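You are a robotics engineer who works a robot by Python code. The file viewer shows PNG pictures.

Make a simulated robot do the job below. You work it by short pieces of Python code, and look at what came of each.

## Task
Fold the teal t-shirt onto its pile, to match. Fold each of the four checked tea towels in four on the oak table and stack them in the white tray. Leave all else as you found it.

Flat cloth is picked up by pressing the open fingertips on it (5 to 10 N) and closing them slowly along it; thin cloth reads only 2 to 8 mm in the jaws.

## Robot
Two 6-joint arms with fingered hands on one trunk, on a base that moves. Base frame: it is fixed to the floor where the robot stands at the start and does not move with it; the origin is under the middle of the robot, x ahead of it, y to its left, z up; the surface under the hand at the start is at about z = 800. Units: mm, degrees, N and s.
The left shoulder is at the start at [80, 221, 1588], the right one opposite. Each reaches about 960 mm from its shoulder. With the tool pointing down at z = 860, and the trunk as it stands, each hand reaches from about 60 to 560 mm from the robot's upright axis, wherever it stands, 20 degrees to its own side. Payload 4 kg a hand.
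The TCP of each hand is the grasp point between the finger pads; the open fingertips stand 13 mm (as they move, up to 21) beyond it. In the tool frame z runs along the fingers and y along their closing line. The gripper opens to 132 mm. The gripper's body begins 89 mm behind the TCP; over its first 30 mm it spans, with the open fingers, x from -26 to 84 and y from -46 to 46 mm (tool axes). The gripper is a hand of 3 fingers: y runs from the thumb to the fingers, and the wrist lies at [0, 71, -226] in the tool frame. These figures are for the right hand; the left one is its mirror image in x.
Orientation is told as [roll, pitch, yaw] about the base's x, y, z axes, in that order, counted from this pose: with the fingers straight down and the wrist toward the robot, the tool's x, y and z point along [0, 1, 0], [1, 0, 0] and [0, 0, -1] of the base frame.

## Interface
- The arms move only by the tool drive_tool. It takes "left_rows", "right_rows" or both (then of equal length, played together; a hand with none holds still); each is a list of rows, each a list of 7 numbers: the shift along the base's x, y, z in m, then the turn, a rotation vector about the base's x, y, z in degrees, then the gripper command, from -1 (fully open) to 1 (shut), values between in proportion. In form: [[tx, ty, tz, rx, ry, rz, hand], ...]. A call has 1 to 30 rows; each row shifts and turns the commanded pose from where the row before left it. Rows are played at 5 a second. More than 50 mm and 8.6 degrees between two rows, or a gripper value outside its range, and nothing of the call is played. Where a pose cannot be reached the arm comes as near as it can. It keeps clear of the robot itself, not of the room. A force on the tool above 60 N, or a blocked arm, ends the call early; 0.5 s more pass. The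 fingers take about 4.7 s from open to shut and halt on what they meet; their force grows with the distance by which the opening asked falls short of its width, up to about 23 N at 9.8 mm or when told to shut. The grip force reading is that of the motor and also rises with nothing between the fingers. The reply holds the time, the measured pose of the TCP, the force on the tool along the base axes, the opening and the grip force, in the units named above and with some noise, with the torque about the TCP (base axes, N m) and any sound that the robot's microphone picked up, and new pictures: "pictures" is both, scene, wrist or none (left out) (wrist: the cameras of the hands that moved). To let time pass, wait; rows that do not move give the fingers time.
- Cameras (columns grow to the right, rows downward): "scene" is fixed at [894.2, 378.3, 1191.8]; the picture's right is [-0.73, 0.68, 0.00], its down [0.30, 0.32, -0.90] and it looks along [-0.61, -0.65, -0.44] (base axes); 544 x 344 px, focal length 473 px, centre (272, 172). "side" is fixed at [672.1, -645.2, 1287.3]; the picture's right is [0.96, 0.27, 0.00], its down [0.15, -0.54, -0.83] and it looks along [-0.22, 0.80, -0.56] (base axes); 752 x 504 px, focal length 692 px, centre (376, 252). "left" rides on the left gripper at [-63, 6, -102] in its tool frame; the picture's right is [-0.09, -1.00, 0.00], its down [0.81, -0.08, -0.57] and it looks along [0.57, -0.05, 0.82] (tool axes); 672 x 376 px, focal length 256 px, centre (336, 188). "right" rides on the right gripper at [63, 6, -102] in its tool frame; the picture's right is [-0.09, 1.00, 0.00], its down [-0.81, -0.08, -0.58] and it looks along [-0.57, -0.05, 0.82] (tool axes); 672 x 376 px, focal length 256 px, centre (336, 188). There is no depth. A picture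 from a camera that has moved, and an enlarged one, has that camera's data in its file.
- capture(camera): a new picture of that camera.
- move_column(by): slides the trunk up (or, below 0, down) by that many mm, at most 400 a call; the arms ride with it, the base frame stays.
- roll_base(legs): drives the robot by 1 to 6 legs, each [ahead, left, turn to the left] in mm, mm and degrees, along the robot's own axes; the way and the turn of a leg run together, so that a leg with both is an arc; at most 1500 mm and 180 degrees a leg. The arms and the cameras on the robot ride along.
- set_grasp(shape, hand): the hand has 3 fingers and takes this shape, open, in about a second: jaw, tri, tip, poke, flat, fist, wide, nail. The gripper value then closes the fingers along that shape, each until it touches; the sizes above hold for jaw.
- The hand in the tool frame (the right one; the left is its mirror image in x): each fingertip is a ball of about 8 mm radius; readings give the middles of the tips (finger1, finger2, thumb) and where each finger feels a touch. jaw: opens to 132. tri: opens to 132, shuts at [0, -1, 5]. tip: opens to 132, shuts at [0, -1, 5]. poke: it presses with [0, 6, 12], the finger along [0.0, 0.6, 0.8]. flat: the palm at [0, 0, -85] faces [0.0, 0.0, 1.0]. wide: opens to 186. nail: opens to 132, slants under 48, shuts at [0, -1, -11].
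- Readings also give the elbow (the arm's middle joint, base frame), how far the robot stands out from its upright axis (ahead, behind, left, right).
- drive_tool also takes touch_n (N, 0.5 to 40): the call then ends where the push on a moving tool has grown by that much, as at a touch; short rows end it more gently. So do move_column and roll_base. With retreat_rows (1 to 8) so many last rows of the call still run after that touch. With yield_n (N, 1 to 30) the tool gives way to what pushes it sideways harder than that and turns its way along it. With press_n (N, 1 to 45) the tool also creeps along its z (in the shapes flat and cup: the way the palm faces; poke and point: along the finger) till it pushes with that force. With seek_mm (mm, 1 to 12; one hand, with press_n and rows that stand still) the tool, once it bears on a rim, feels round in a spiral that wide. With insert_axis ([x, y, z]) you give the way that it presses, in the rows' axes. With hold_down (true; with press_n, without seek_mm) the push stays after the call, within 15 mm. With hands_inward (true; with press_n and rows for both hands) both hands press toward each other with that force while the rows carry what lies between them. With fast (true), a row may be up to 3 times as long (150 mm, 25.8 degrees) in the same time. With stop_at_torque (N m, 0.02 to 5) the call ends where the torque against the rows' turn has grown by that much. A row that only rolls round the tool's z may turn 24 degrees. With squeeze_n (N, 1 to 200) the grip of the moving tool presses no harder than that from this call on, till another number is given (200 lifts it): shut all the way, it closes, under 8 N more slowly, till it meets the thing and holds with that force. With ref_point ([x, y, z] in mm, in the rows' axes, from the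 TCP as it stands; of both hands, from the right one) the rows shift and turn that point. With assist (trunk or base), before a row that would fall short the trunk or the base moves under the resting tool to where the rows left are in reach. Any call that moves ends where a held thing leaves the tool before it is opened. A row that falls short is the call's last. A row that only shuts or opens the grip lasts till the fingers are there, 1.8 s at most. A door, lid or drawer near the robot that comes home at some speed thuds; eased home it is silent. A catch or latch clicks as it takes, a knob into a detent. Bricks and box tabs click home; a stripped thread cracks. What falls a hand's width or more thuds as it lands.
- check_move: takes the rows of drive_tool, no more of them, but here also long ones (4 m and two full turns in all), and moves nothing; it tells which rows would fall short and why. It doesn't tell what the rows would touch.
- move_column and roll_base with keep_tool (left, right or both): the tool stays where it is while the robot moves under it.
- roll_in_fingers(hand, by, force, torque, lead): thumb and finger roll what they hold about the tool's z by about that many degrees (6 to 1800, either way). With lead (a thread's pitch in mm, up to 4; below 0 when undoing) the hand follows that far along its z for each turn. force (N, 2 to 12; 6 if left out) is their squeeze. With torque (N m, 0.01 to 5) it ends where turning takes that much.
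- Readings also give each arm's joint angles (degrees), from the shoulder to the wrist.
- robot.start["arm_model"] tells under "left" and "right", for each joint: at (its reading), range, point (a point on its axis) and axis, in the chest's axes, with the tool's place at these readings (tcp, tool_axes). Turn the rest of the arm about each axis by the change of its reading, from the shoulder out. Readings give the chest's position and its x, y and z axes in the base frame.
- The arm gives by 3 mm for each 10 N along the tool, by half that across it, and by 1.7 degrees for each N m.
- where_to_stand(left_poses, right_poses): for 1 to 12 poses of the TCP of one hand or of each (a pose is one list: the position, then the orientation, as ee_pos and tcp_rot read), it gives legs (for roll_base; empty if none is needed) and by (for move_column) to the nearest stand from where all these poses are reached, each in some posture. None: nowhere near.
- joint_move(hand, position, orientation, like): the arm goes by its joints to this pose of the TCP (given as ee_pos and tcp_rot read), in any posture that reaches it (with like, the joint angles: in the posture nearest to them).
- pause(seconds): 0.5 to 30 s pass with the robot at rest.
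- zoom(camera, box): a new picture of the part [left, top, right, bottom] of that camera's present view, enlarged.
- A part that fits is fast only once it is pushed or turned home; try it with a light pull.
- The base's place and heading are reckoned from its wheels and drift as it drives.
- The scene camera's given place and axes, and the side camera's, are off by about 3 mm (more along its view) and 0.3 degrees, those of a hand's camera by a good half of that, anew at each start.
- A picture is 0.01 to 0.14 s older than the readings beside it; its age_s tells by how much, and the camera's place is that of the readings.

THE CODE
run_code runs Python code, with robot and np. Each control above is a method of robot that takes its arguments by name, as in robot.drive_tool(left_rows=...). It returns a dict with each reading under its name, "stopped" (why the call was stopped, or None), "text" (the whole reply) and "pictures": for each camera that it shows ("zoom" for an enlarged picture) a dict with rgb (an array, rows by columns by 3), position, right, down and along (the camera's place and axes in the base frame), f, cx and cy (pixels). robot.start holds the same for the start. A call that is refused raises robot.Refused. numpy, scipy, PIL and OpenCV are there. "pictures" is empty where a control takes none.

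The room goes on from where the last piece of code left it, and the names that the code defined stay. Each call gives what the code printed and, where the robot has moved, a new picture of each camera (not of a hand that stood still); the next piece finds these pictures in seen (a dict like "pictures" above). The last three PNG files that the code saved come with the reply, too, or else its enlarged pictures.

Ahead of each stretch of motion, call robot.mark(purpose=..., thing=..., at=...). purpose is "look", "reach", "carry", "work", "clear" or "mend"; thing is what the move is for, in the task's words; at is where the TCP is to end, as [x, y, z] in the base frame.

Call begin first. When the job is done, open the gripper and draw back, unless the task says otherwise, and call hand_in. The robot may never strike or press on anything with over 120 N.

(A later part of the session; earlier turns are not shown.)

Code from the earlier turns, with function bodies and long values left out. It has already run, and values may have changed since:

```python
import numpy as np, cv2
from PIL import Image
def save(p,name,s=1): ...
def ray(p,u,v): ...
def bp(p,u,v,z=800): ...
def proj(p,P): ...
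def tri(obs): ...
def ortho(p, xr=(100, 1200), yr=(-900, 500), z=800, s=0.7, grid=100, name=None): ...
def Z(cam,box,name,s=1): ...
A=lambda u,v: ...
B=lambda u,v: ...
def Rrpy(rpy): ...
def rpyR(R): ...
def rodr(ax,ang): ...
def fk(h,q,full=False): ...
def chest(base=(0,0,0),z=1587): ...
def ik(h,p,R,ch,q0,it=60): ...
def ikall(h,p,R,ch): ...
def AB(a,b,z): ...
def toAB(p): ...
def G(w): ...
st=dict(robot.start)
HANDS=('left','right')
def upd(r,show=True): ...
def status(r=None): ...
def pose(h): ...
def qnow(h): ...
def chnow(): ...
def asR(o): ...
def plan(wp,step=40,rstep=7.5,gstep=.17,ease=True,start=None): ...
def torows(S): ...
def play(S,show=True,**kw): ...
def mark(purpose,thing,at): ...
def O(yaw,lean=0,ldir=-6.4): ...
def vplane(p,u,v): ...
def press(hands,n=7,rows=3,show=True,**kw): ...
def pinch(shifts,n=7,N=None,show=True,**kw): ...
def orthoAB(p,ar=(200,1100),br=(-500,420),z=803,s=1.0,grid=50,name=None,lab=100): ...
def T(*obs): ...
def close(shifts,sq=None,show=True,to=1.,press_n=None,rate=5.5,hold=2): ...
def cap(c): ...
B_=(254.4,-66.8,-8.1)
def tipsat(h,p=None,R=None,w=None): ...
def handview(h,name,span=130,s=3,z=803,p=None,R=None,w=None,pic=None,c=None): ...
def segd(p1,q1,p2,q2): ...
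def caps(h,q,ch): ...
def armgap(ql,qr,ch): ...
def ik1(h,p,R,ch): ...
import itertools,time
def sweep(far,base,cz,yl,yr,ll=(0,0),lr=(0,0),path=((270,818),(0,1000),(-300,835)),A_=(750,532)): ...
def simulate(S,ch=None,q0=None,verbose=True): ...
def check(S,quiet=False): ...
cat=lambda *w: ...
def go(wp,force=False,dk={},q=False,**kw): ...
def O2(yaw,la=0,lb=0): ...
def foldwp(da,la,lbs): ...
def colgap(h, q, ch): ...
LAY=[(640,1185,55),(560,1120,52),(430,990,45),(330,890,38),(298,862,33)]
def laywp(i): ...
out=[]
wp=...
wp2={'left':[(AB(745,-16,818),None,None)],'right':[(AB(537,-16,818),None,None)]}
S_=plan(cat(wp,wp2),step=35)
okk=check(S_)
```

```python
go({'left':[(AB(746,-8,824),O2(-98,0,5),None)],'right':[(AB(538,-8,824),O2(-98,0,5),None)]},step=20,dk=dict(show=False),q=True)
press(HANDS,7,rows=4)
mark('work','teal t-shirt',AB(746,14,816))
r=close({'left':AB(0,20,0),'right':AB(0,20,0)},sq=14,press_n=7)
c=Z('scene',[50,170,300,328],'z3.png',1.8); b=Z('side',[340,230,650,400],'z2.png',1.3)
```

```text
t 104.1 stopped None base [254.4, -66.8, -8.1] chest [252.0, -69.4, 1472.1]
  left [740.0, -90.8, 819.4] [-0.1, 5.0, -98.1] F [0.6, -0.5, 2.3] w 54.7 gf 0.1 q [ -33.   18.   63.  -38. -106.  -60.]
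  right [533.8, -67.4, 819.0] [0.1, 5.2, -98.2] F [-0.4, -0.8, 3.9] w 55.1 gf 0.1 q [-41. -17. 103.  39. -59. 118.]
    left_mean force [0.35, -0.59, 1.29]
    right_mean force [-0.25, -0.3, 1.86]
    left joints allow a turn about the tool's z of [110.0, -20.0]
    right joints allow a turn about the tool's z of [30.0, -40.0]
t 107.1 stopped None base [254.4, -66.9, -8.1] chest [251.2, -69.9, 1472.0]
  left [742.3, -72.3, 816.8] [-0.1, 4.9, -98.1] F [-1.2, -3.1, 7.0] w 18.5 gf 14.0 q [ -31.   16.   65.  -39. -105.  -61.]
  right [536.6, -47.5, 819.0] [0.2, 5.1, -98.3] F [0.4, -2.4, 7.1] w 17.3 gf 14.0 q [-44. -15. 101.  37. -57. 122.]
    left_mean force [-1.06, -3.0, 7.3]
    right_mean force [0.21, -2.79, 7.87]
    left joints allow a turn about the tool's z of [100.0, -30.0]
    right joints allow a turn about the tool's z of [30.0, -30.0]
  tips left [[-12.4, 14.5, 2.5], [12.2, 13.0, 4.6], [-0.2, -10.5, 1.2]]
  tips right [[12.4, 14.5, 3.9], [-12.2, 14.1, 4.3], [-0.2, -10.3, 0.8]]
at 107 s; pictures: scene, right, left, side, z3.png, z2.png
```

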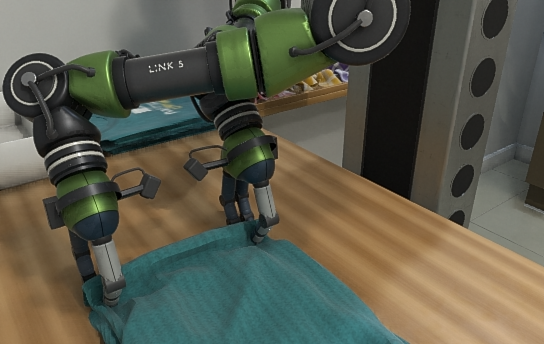

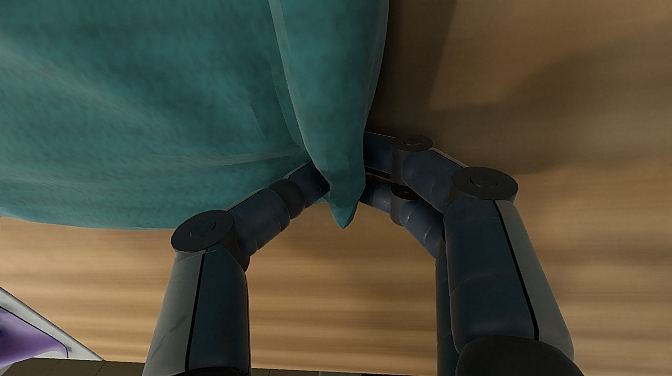

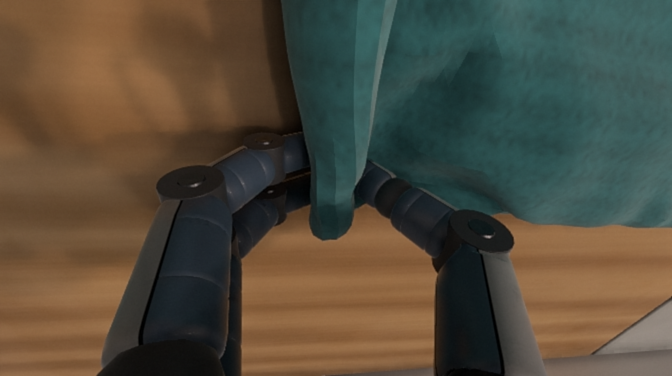

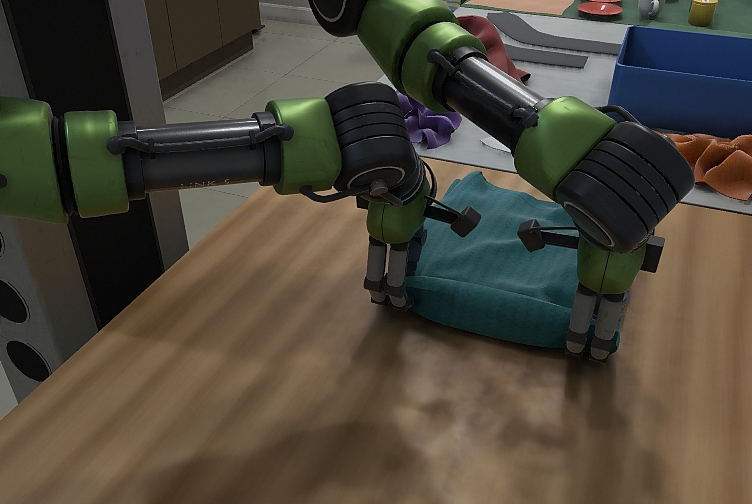

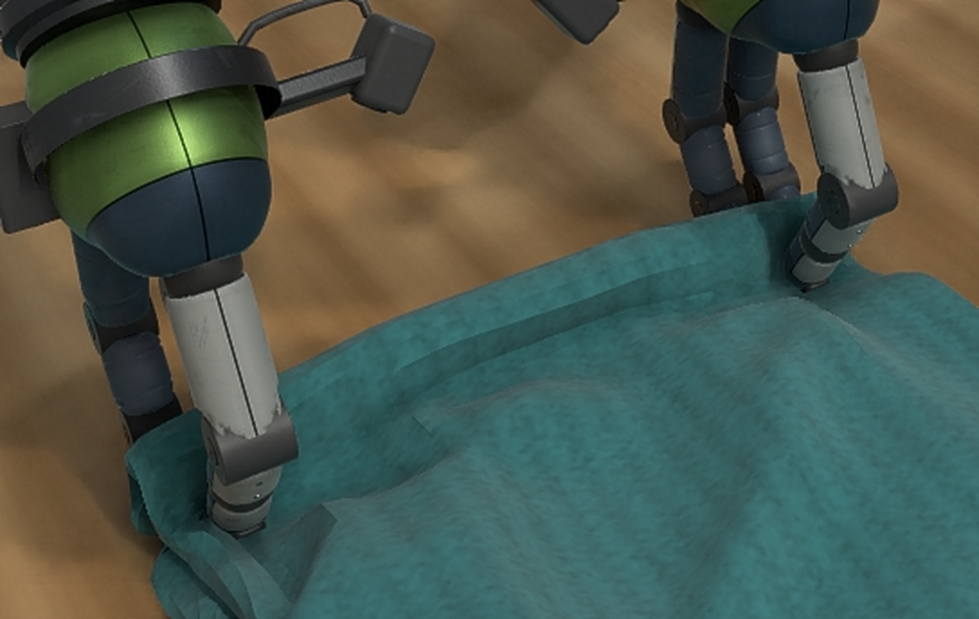

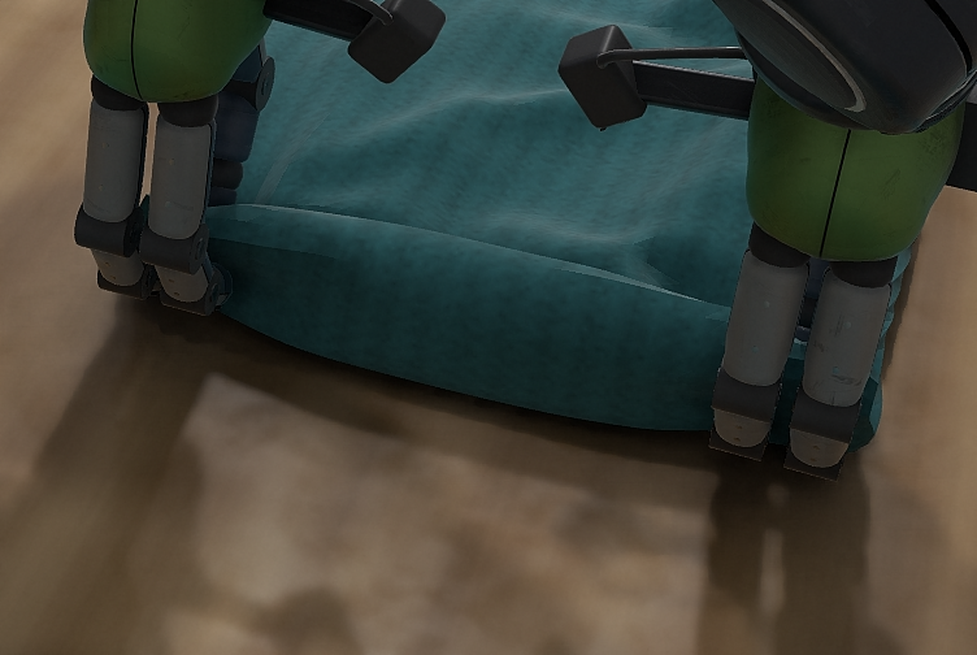

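```python
def pair(M,psi,l,half=104,side=0,yaws=(0,0)):
    M=np.array(M,float); d=np.radians(psi); n=np.array([np.cos(d),np.sin(d),0]); t=np.array([-n[1],n[0],0])
    ll=np.hypot(l,side); ld=psi+np.degrees(np.arctan2(side,l))
    return {'left':(M+half*t,O(psi+yaws[0],ll,ld)),'right':(M-half*t,O(psi+yaws[1],ll,ld))}
def pairwp(lst,g=None):
    return {h:[(x[h][0],x[h][1],g) for x in lst] for h in HANDS}
M0=(pose('left')[0]+pose('right')[0])/2; print(M0,np.linalg.norm(pose('left')[0]-pose('right')[0]))
liftL=[pair((650,-60,1020),-94,18),pair((655,-110,1120),-78,42),pair((630,-200,1185),-58,55),pair((580,-300,1200),-40,60)]
start={h:(pose(h)[0]+[0,0,115],pose(h)[1],1.) for h in HANDS}
S_=plan(pairwp(liftL),step=30,start=start)
ok,q=simulate(S_,ch=chest(B_,1587),q0={h:qnow(h) for h in HANDS})
B2=(20,-180,-35)
for s in np.linspace(0,1,7):
    bb=np.array(B_)*(1-s)+np.array(B2)*s; ch=chest(bb,1587); o=[]
    for h in HANDS:
        q[h],e=ik(h,*liftL[-1][h],ch,q[h]); o+=[q[h].round(),round(e),round(colgap(h,q[h],ch))]
    print(bb,o,round(armgap(q['left'],q['right'],ch)))
def laypair(a_,z_,l): return pair(AB(a_,-555+(a_-270)*0.04,z_),-4.1,l,side=-9)
layL=[pair(AB(615,-400,1195),-18,58,side=-4),laypair(628,1170,56),laypair(560,1115,52),laypair(440,995,46),laypair(345,900,38),laypair(310,865,33)]
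S_=plan(pairwp(layL),step=30,start={h:(*liftL[-1][h],1.) for h in HANDS})
simulate(S_,ch=chest(B2,1587),q0=q)
```

```text
[639.5 -59.9 817.9] 207.2012789535817
left n 18 maxerr 1.6@9 qmin [ -50.   -6.   65.  -38. -115.  -72.] qmax [ -12.   16.  131.    7. -105.   16.] dq 9 elbow z 1210
right n 18 maxerr 37.5@18 qmin [ -57.  -45.  102.  -25. -115.   65.] qmax [-34.  -1. 147.  37. -57. 141.] dq 10 elbow z 1211
  arm gap -19@4
[254.4 -66.8  -8.1] [array([ -50.,   -6.,  130.,   -6., -106.,   16.]), 0, 112, array([-34., -45., 147., -25., -95.,  65.]), 37, 120] 24
[215.3 -85.7 -12.6] [array([ -39.,   -7.,  132.,   -4., -105.,   10.]), 0, 110, array([ -31.,  -31.,  147.,  -20., -105.,   53.]), 14, 109] 20
[ 176.3 -104.5  -17.1] [array([ -27.,   -8.,  133.,   -1., -105.,    4.]), 0, 105, array([ -34.,  -21.,  143.,  -18., -110.,   49.]), 0, 106] 28
[ 137.2 -123.4  -21.6] [array([ -15.,   -8.,  133.,    1., -105.,   -3.]), 0, 102, array([ -39.,  -11.,  135.,  -18., -112.,   49.]), 0, 106] 28
[  98.1 -142.3  -26. ] [array([  -2.,   -8.,  132.,    4., -105.,  -10.]), 0, 103, array([ -43.,   -2.,  126.,  -18., -112.,   49.]), 0, 118] 28
[  59.1 -161.1  -30.5] [array([  10.,   -6.,  130.,    7., -106.,  -17.]), 0, 111, array([ -48.,    7.,  116.,  -18., -111.,   49.]), 0, 129] 28
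[  20. -180.  -35.] [array([  22.,   -3.,  128.,    9., -106.,  -23.]), 0, 127, array([ -52.,   15.,  105.,  -17., -108.,   50.]), 0, 134] 28
left n 27 maxerr 0.1@0 qmin [ -58.   -4.   68.   -9. -106.  -23.] qmax [ 22.  16. 129.   9. -67.  83.] dq 8 elbow z 1211
right n 27 maxerr 0.1@0 qmin [ -52.   -5.   81.  -17. -108.  -38.] qmax [ 13.  24. 109.  -1. -76.  50.] dq 7 elbow z 1211
  arm gap 27@3
at 107 s; pictures: none, as the robot has not moved
```

```python
def tryl(liftL,v=True):
    S_=plan(pairwp(liftL),step=30,start=start)
    ok,q=simulate(S_,ch=chest(B_,1587),q0={h:qnow(h) for h in HANDS})
    for s in (0,.5,1):
        bb=np.array(B_)*(1-s)+np.array(B2)*s; ch=chest(bb,1587); o=[]
        for h in HANDS:
            q[h],e=ik(h,*liftL[-1][h],ch,q[h]); o+=[q[h].round(),round(e),round(colgap(h,q[h],ch))]
        print(bb,o,round(armgap(q['left'],q['right'],ch)))
    return q
liftL=[pair((670,-95,1000),-84,14),pair((700,-150,1100),-62,42),pair((710,-210,1180),-42,57),pair((680,-270,1200),-30,62)]
q=tryl(liftL)
layL=[pair((600,-450,1195),-15,60,side=-4),laypair(628,1170,56),laypair(560,1115,52),laypair(440,995,46),laypair(345,900,38),laypair(310,865,33)]
S_=plan(pairwp(layL),step=30,start={h:(*liftL[-1][h],1.) for h in HANDS})
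simulate(S_,ch=chest(B2,1587),q0=q)
```

```text
left n 16 maxerr 0.1@0 qmin [ -39.   -3.   65.  -38. -113.  -61.] qmax [ -14.   16.  126.    4. -102.   14.] dq 10 elbow z 1211
right n 16 maxerr 5.5@11 qmin [ -44.  -27.  102.  -17. -115.   32.] qmax [-14.  -7. 146.  37. -57. 122.] dq 11 elbow z 1211
  arm gap 11@2
[254.4 -66.8  -8.1] [array([ -39.,   -3.,  126.,   -6., -102.,   14.]), 0, 117, array([ -14.,  -27.,  146.,  -13., -101.,   32.]), 0, 74] 28
[ 137.2 -123.4  -21.6] [array([  -5.,   -2.,  125.,    1., -102.,   -3.]), 0, 130, array([ -34.,    2.,  120.,  -15., -106.,   36.]), 0, 131] 28
[  20. -180.  -35.] [array([  27.,    5.,  117.,    8., -102.,  -19.]), 0, 155, array([-49.,  28.,  84., -15., -96.,  40.]), 0, 156] 28
left n 28 maxerr 0.0@9 qmin [ -58.    0.   68.   -9. -104.  -19.] qmax [ 27.  16. 123.   8. -67.  83.] dq 7 elbow z 1213
right n 28 maxerr 0.2@13 qmin [-49.  -5.  81. -15. -98. -38.] qmax [ 13.  28. 100.  -1. -76.  40.] dq 6 elbow z 1211
  arm gap 28@2
at 107 s; pictures: none, as the robot has not moved
```

```python
mark('carry','teal t-shirt',AB(310,-450,865))
r=upd(robot.move_column(by=115))
liftL=[pair((672,-100,995),-83,12),pair((705,-155,1085),-62,43),pair((720,-215,1165),-42,61),pair((690,-270,1200),-30,64)]
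if not r['stopped']:
    r=go(pairwp(liftL),step=28,rstep=6)
```

```text
t 109.0 stopped None base [254.4, -66.8, -8.1] chest [252.6, -69.0, 1587.6]
  left [741.9, -70.5, 928.6] [-0.2, 4.9, -98.1] F [-0.1, 0.0, -0.6] w 15.8 gf 14.1 q [ -31.   16.   65.  -39. -105.  -61.]
  right [536.0, -47.3, 930.1] [0.0, 4.9, -98.2] F [-0.1, 0.6, -0.7] w 16.0 gf 14.1 q [-44. -15. 100.  37. -56. 121.]
left n 19 maxerr 0.0@0 qmin [ -37.   -3.   64.  -39. -112.  -61.] qmax [-14.  17. 125.   5. -97.  13.] dq 9 elbow z 1212
right n 19 maxerr 0.0@18 qmin [ -44.  -25.  100.  -20. -112.   32.] qmax [-15.  -7. 144.  38. -57. 121.] dq 10 elbow z 1211
  arm gap 11@1
t 114.2 stopped None base [254.4, -66.8, -8.1] chest [251.7, -69.2, 1587.6]
  left [742.6, -179.9, 1201.2] [-0.6, -64.1, -29.3] F [-1.4, -2.0, 1.3] w 14.6 gf 14.3 q [-37.  -3. 126.  -6. -99.  13.]
  right [638.0, -360.2, 1201.2] [-0.5, -63.8, -29.6] F [-1.3, 2.2, -1.1] w 15.5 gf 14.5 q [-16. -25. 144. -15. -99.  32.]
    left joints allow a turn about the tool's z of [190.0, -150.0]
    right joints allow a turn about the tool's z of [120.0, -220.0]
at 114 s; pictures: scene, right, left, side
```

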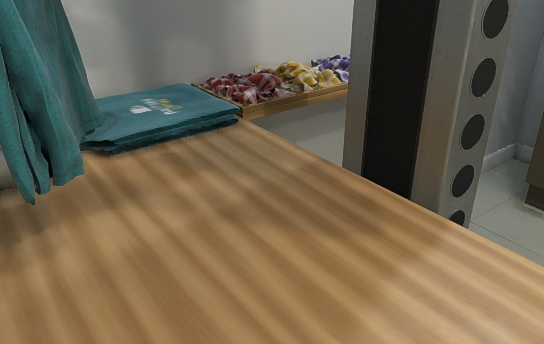

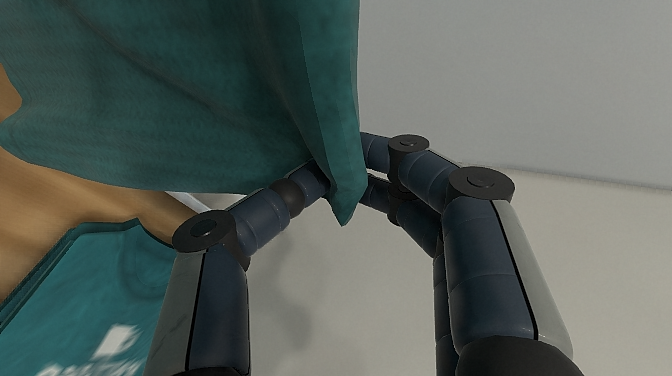

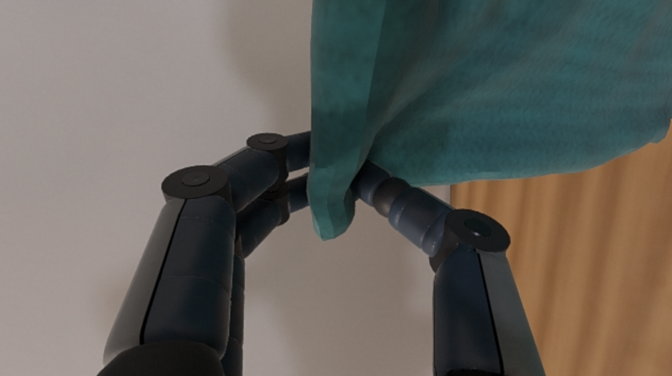

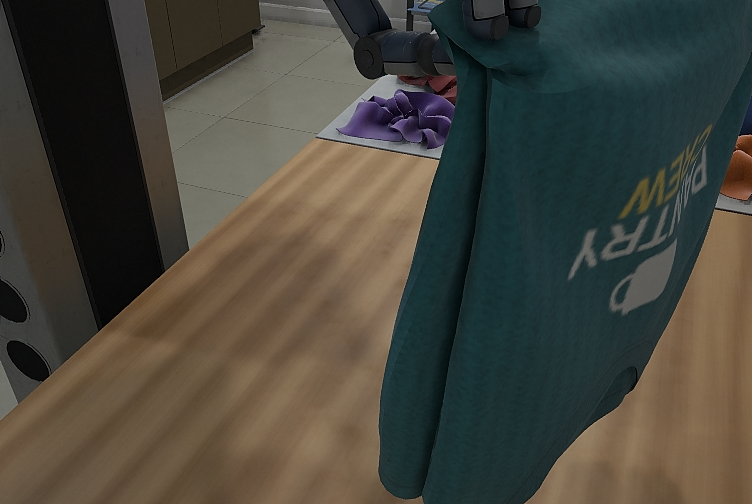

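```python
def leg_to(x,y,hd,frm=None):
    x0,y0,h0=frm or st['robot x, y, heading']; th=np.radians(hd-h0); m=np.radians(h0)+th/2
    k=1 if abs(th)<1e-6 else (th/2)/np.sin(th/2); dx,dy=x-x0,y-y0
    return [float(k*(dx*np.cos(m)+dy*np.sin(m))),float(k*(-dx*np.sin(m)+dy*np.cos(m))),float(hd-h0)]
print(leg_to(*B2))
r=upd(robot.roll_base(legs=[leg_to(*B2)],keep_tool='both'))
```

```text
[-178.06590924831548, -193.1543114647098, -26.9]
t 121.3 stopped None base [17.2, -182.8, -36.2] chest [21.7, -183.3, 1587.6]
  left [743.9, -194.1, 1200.4] [-0.7, -63.8, -30.3] F [-1.5, -1.6, 1.0] w 14.6 gf 13.6 q [ 28.   6. 116.   9. -99. -20.]
  right [637.3, -372.7, 1200.6] [-0.7, -64.1, -30.4] F [-0.1, 2.3, -0.1] w 15.5 gf 13.8 q [-49.  29.  82. -17. -93.  41.]
at 121 s; pictures: scene, right, left, side
```

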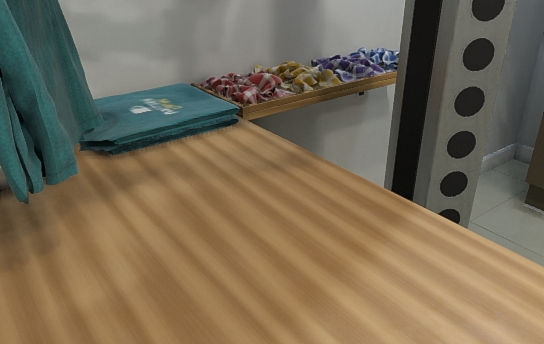

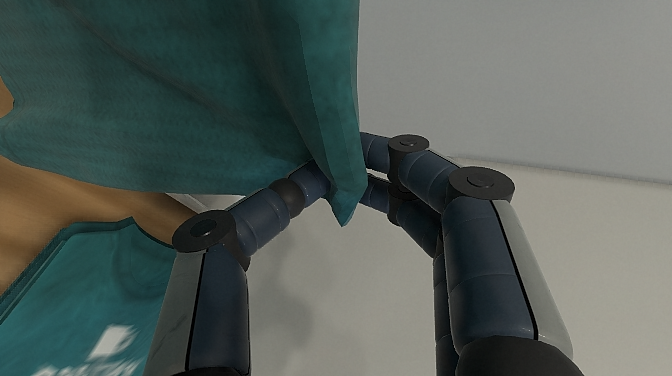

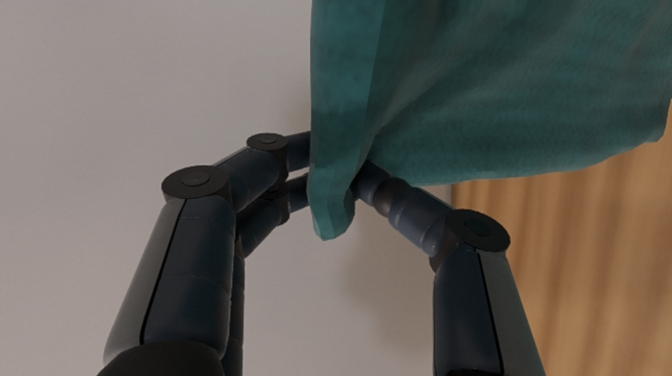

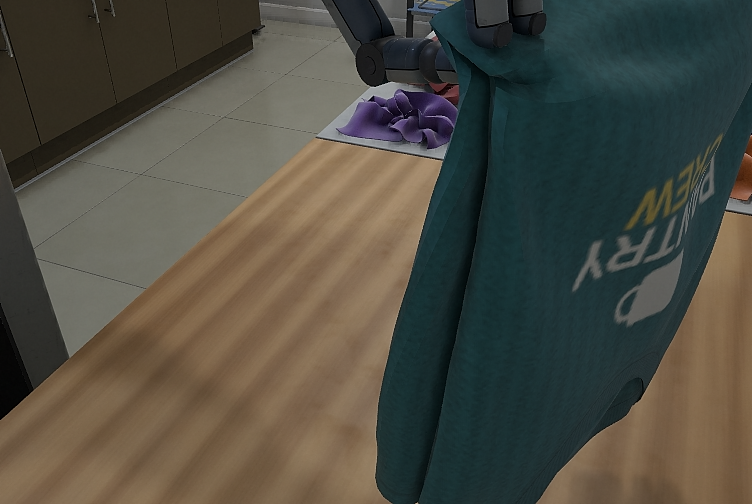

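```python
def tipsw(h):
    p,R=pose(h); return [p+R@np.array(t) for t in st[h+'_fingertips']]
def drawpts(pic,pts,s=1,name=None,col=(255,40,40),r=4):
    im=cv2.resize(np.ascontiguousarray(pic['rgb']).astype(np.uint8),None,fx=s,fy=s,interpolation=cv2.INTER_CUBIC)
    for P in pts:
        uv,w=proj(pic,P)
        if w>0: cv2.circle(im,(int(uv[0]*s),int(uv[1]*s)),r,col,1)
    if name: Image.fromarray(im).save(name)
    return im
drawpts(seen['side'],tipsw('right'),1.3,'o1.png')
drawpts(seen['right'],[[567.8,-536.1,821.8],[557.4,-681.3,822.4],[576.4,-539.6,801.8]],1.6,'o2.png')
sc=seen['scene'];le=seen['left'];ri=seen['right']
c=Z('scene',[0,60,200,220],'z3.png',1.6)
for n,uv in dict(collar_l=(34,205),sh_l=(24,201),hem_l=(58,186),hem_l2=(77,172),hem_r=(106,122)).items():
    print(n,[bp(sc,*uv,z) for z in (860,880,900)])
```

```text
collar_l [array([ 747.4, -262. ,  860. ]), array([ 756.3, -223.4,  880. ]), array([ 765.1, -184.8,  900. ])]
sh_l [array([ 753.8, -283.2,  860. ]), array([ 762.2, -243.4,  880. ]), array([ 770.7, -203.5,  900. ])]
hem_l [array([ 701.4, -295.8,  860. ]), array([ 713. , -255.2,  880. ]), array([ 724.6, -214.6,  900. ])]
hem_l2 [array([ 661.1, -322.8,  860. ]), array([ 675.2, -280.6,  880. ]), array([ 689.2, -238.3,  900. ])]
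hem_r [array([ 524.5, -506.3,  860. ]), array([ 546.7, -453. ,  880. ]), array([ 569. , -399.7,  900. ])]
at 125 s; pictures: o1.png, o2.png, z3.png
```

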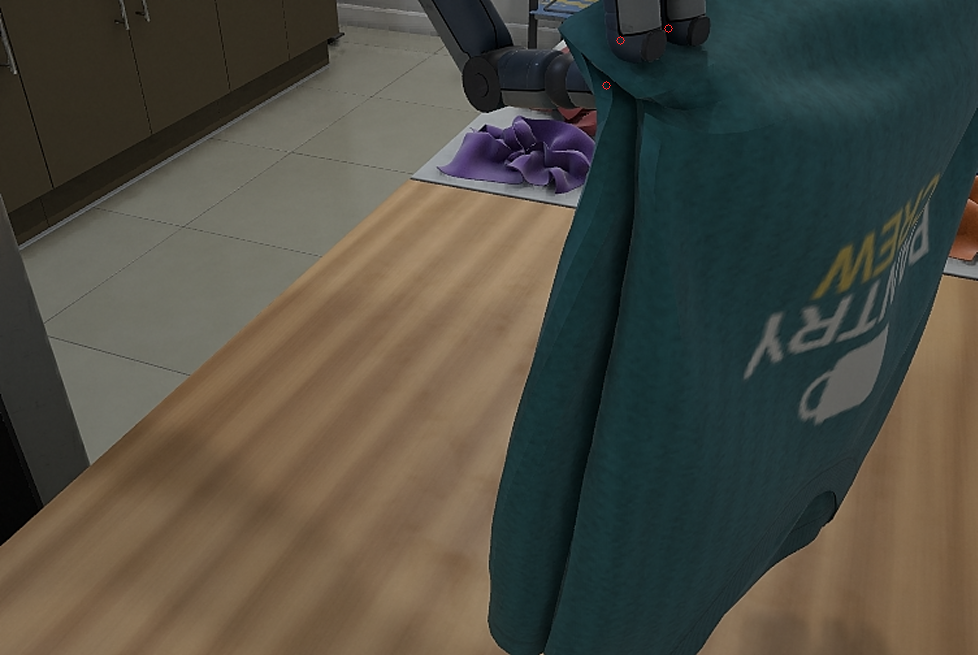

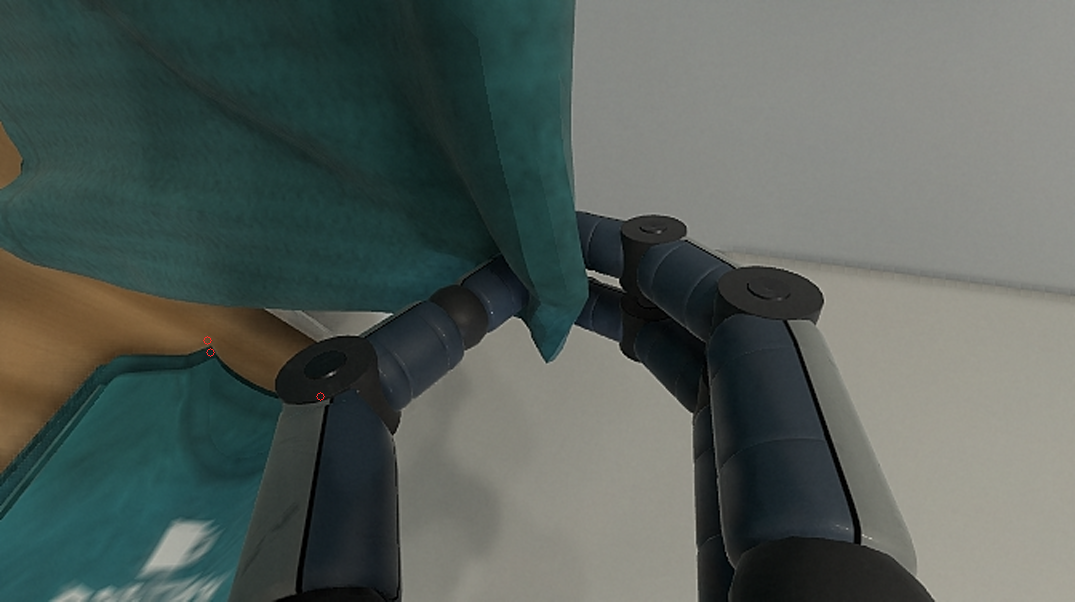

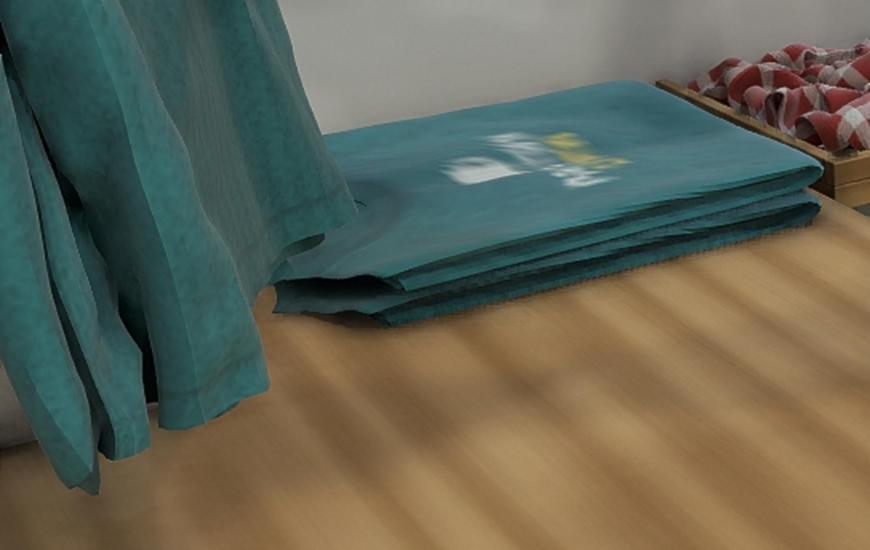

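```python
layL=[pair((610,-430,1200),-16,62,side=-4),laypair(622,1185,58),laypair(618,1158,56),laypair(570,1122,53),laypair(500,1066,50)]
mark('carry','teal t-shirt',AB(312,-450,865))
r=go(pairwp(layL),step=28,rstep=6)
c=Z('scene',[0,20,260,185],'z3.png',1.8)
```

```text
left n 21 maxerr 0.2@14 qmin [ -39.   -0.   98.  -11. -103.  -19.] qmax [ 28.  15. 123.   9. -93.  67.] dq 6 elbow z 1212
right n 21 maxerr 0.2@21 qmin [-49.   8.  81. -17. -96. -29.] qmax [ -1.  29.  99.   0. -90.  41.] dq 5 elbow z 1222
  arm gap 27@2
t 130.4 stopped None base [17.3, -182.8, -36.2] chest [18.8, -185.7, 1587.6]
  left [441.7, -496.0, 1067.0] [-12.0, -49.8, 1.4] F [-0.5, -0.7, 1.1] w 13.9 gf 13.5 q [-39.   5.  99.  -7. -93.  67.]
  right [426.2, -702.9, 1066.7] [-12.2, -49.7, 1.6] F [0.8, 2.0, 0.6] w 15.3 gf 13.9 q [ -1.   8.  96.  -2. -91. -29.]
    left joints allow a turn about the tool's z of [50.0, -90.0]
    right joints allow a turn about the tool's z of [210.0, -130.0]
at 130 s; pictures: scene, right, left, side, z3.png
```

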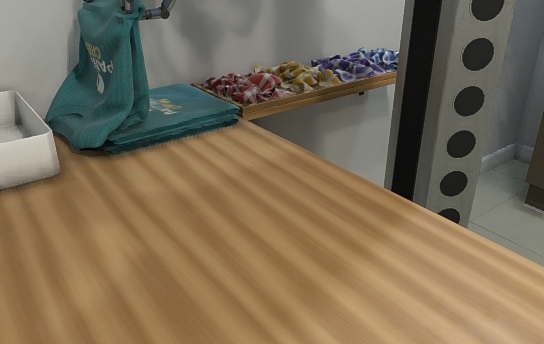

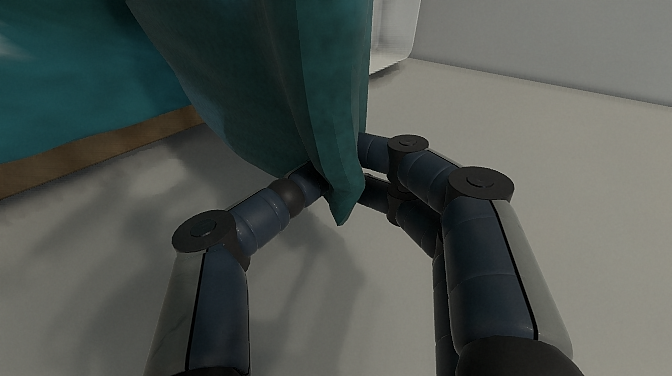

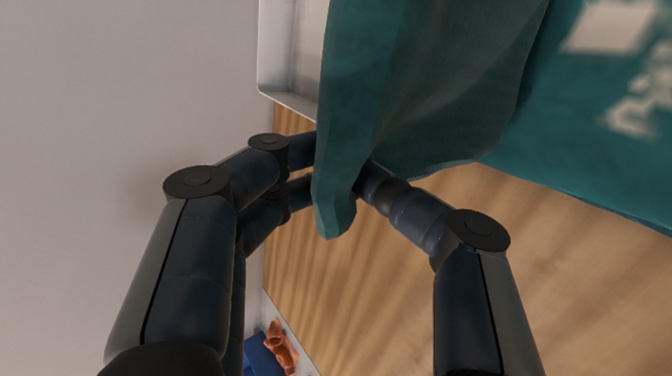

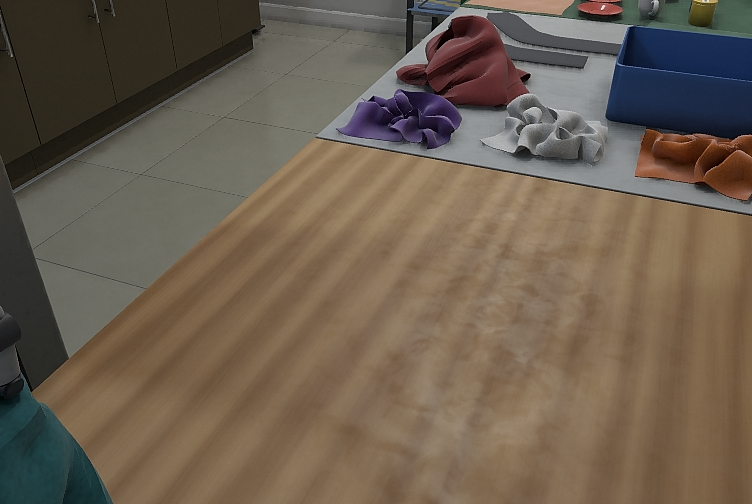

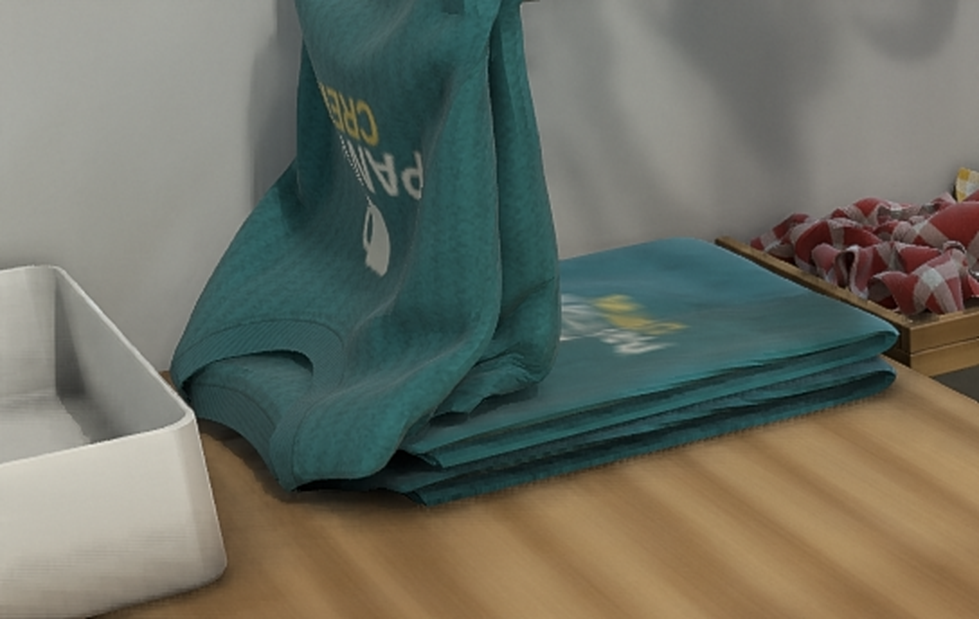

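```python
layL=[laypair(425,1000,47),laypair(355,928,42),laypair(312,880,38)]
r=go(pairwp(layL),step=24,rstep=6)
c=Z('scene',[30,30,290,195],'z3.png',1.8)
```

```text
left n 13 maxerr 0.1@1 qmin [-59.   2.  72.  -7. -93.  67.] qmax [-39.   5.  98.   2. -68.  87.] dq 3 elbow z 1214
right n 13 maxerr 0.2@13 qmin [ -1.  -7.  84.  -8. -90. -39.] qmax [ 12.   8.  96.  -2. -73. -29.] dq 2 elbow z 1211
  arm gap 32@0
t 133.6 stopped None base [17.3, -182.8, -36.2] chest [18.0, -185.3, 1587.6]
  left [256.3, -480.9, 880.1] [-10.7, -37.7, -0.2] F [0.1, -0.8, 1.7] w 13.0 gf 14.2 q [-59.   4.  73.   2. -68.  88.]
  right [240.7, -688.2, 880.0] [-10.6, -37.7, -0.7] F [1.3, 1.8, 0.9] w 14.4 gf 13.7 q [ 12.  -7.  85.  -8. -73. -39.]
    left joints allow a turn about the tool's z of [280.0, -60.0]
    right joints allow a turn about the tool's z of [240.0, -100.0]
at 134 s; pictures: scene, right, left, side, z3.png
```

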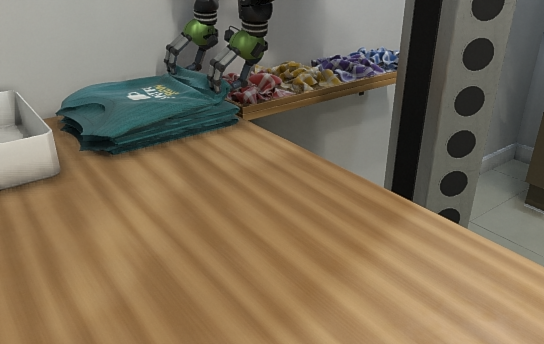

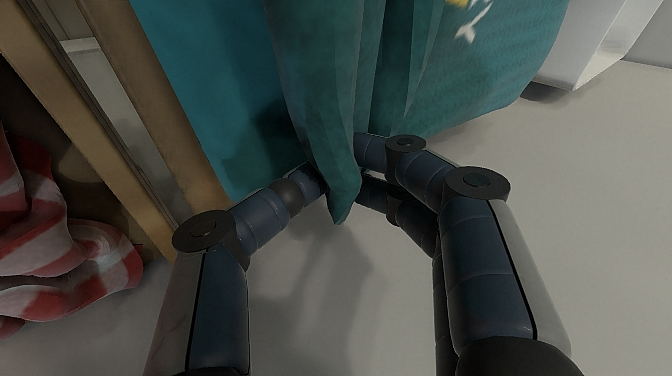

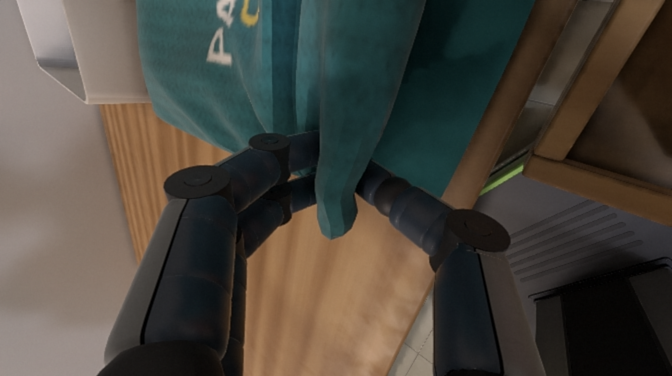

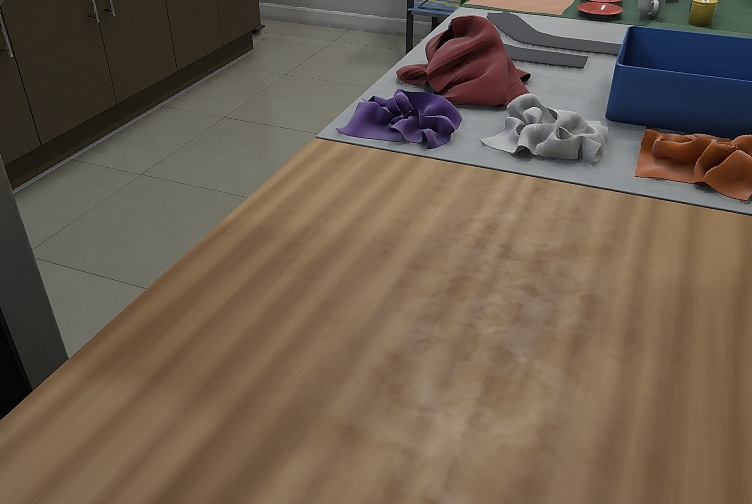

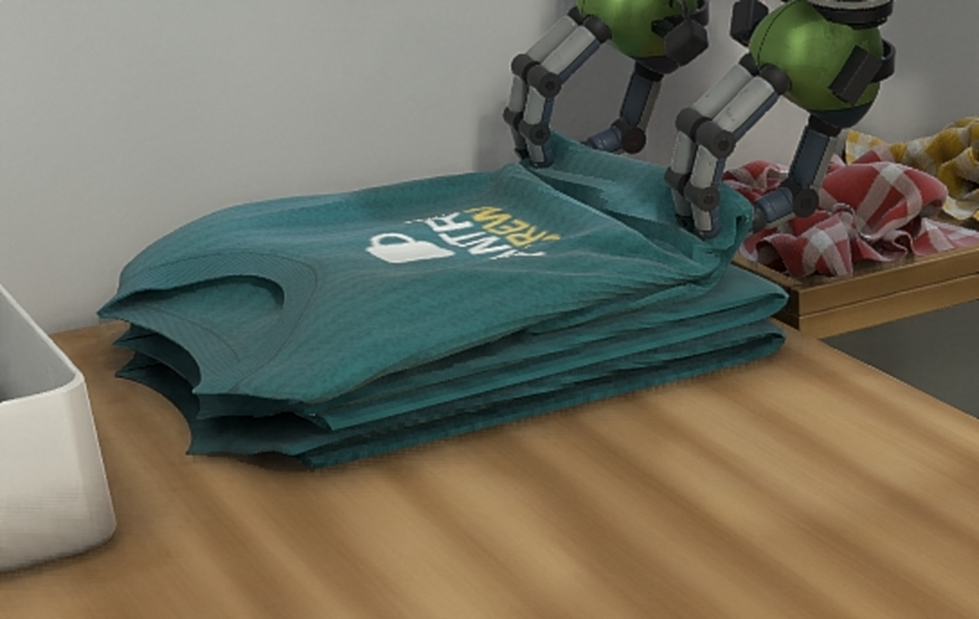

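```python
wp=cat(pairwp([laypair(300,860,38)]),pairwp([laypair(298,864,22)],G(42)),pairwp([laypair(280,862,12),laypair(232,862,12),laypair(225,930,20)]))
mark('clear','teal t-shirt',AB(225,-450,930))
r=go(wp,step=20,rstep=6,gstep=.085)
c=Z('scene',[30,30,290,195],'z3.png',1.8)
```

```text
left n 18 maxerr 0.0@0 qmin [-61.   2.  67.   2. -79.  70.] qmax [-49.   6.  86.  30. -64.  88.] dq 6 elbow z 1214
right n 18 maxerr 0.2@2 qmin [  5. -11.  75. -24. -96. -44.] qmax [ 14.   2.  99.  -8. -70. -32.] dq 6 elbow z 1211
  arm gap 30@18
t 137.9 stopped None base [17.3, -182.8, -36.2] chest [17.7, -185.4, 1587.6]
  left [168.9, -475.3, 930.4] [-9.4, -19.7, -2.4] F [0.0, -0.2, 0.4] w 42.1 gf 0.1 q [-61.   1.  87.  20. -79.  88.]
  right [154.3, -682.7, 930.8] [-9.2, -19.9, -2.5] F [-0.1, 0.8, -0.6] w 41.4 gf 0.1 q [ 14. -11. 100. -20. -96. -44.]
    left joints allow a turn about the tool's z of [50.0, -70.0]
    right joints allow a turn about the tool's z of [230.0, -100.0]
at 138 s; pictures: scene, right, left, side, z3.png
```

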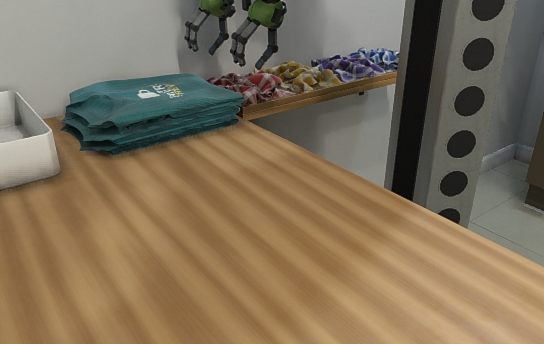

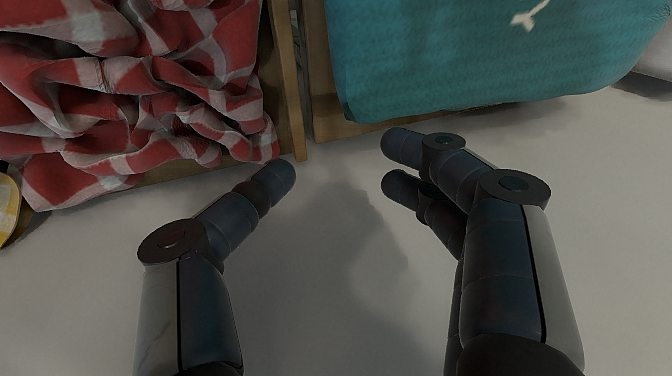

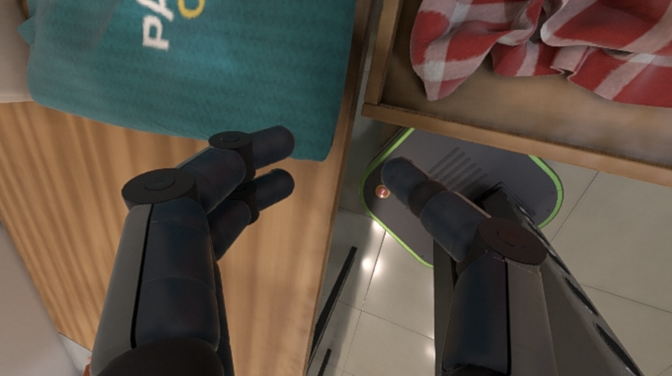

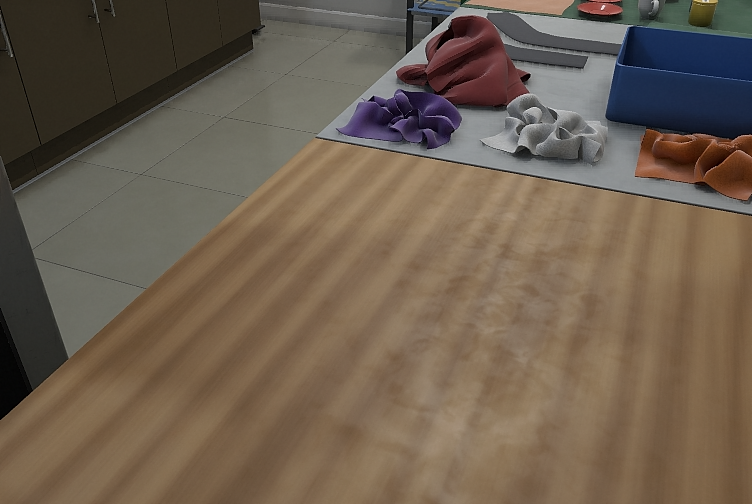

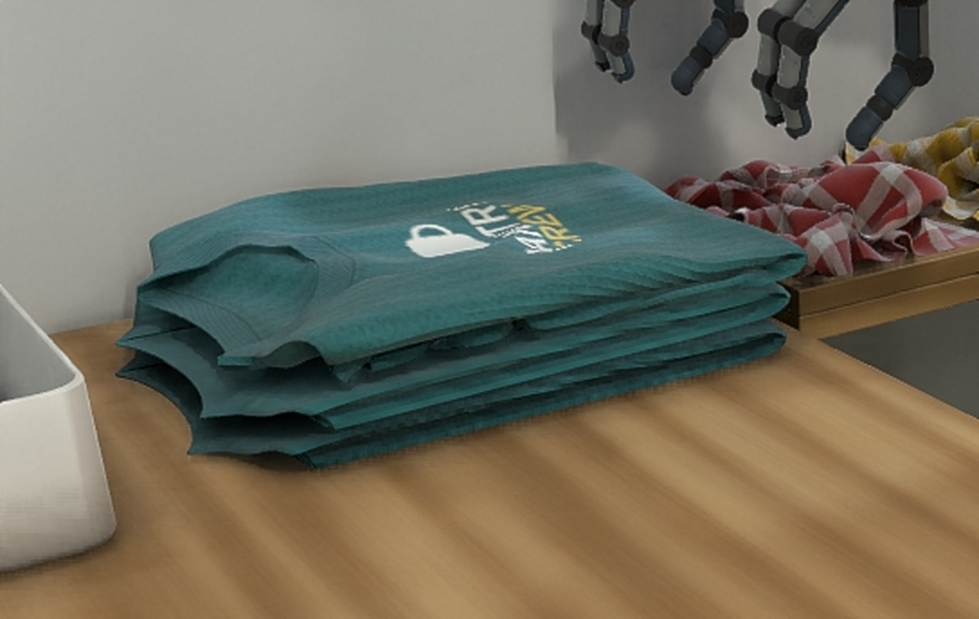

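```python
a=Z('right',[0,0,320,230],'z1.png',1.7); l=Z('left',[390,0,672,160],'z2.png',1.5); c=Z('scene',[195,55,305,125],'z3.png',2)
```

```text
at 138 s; pictures: z1.png, z2.png, z3.png
```

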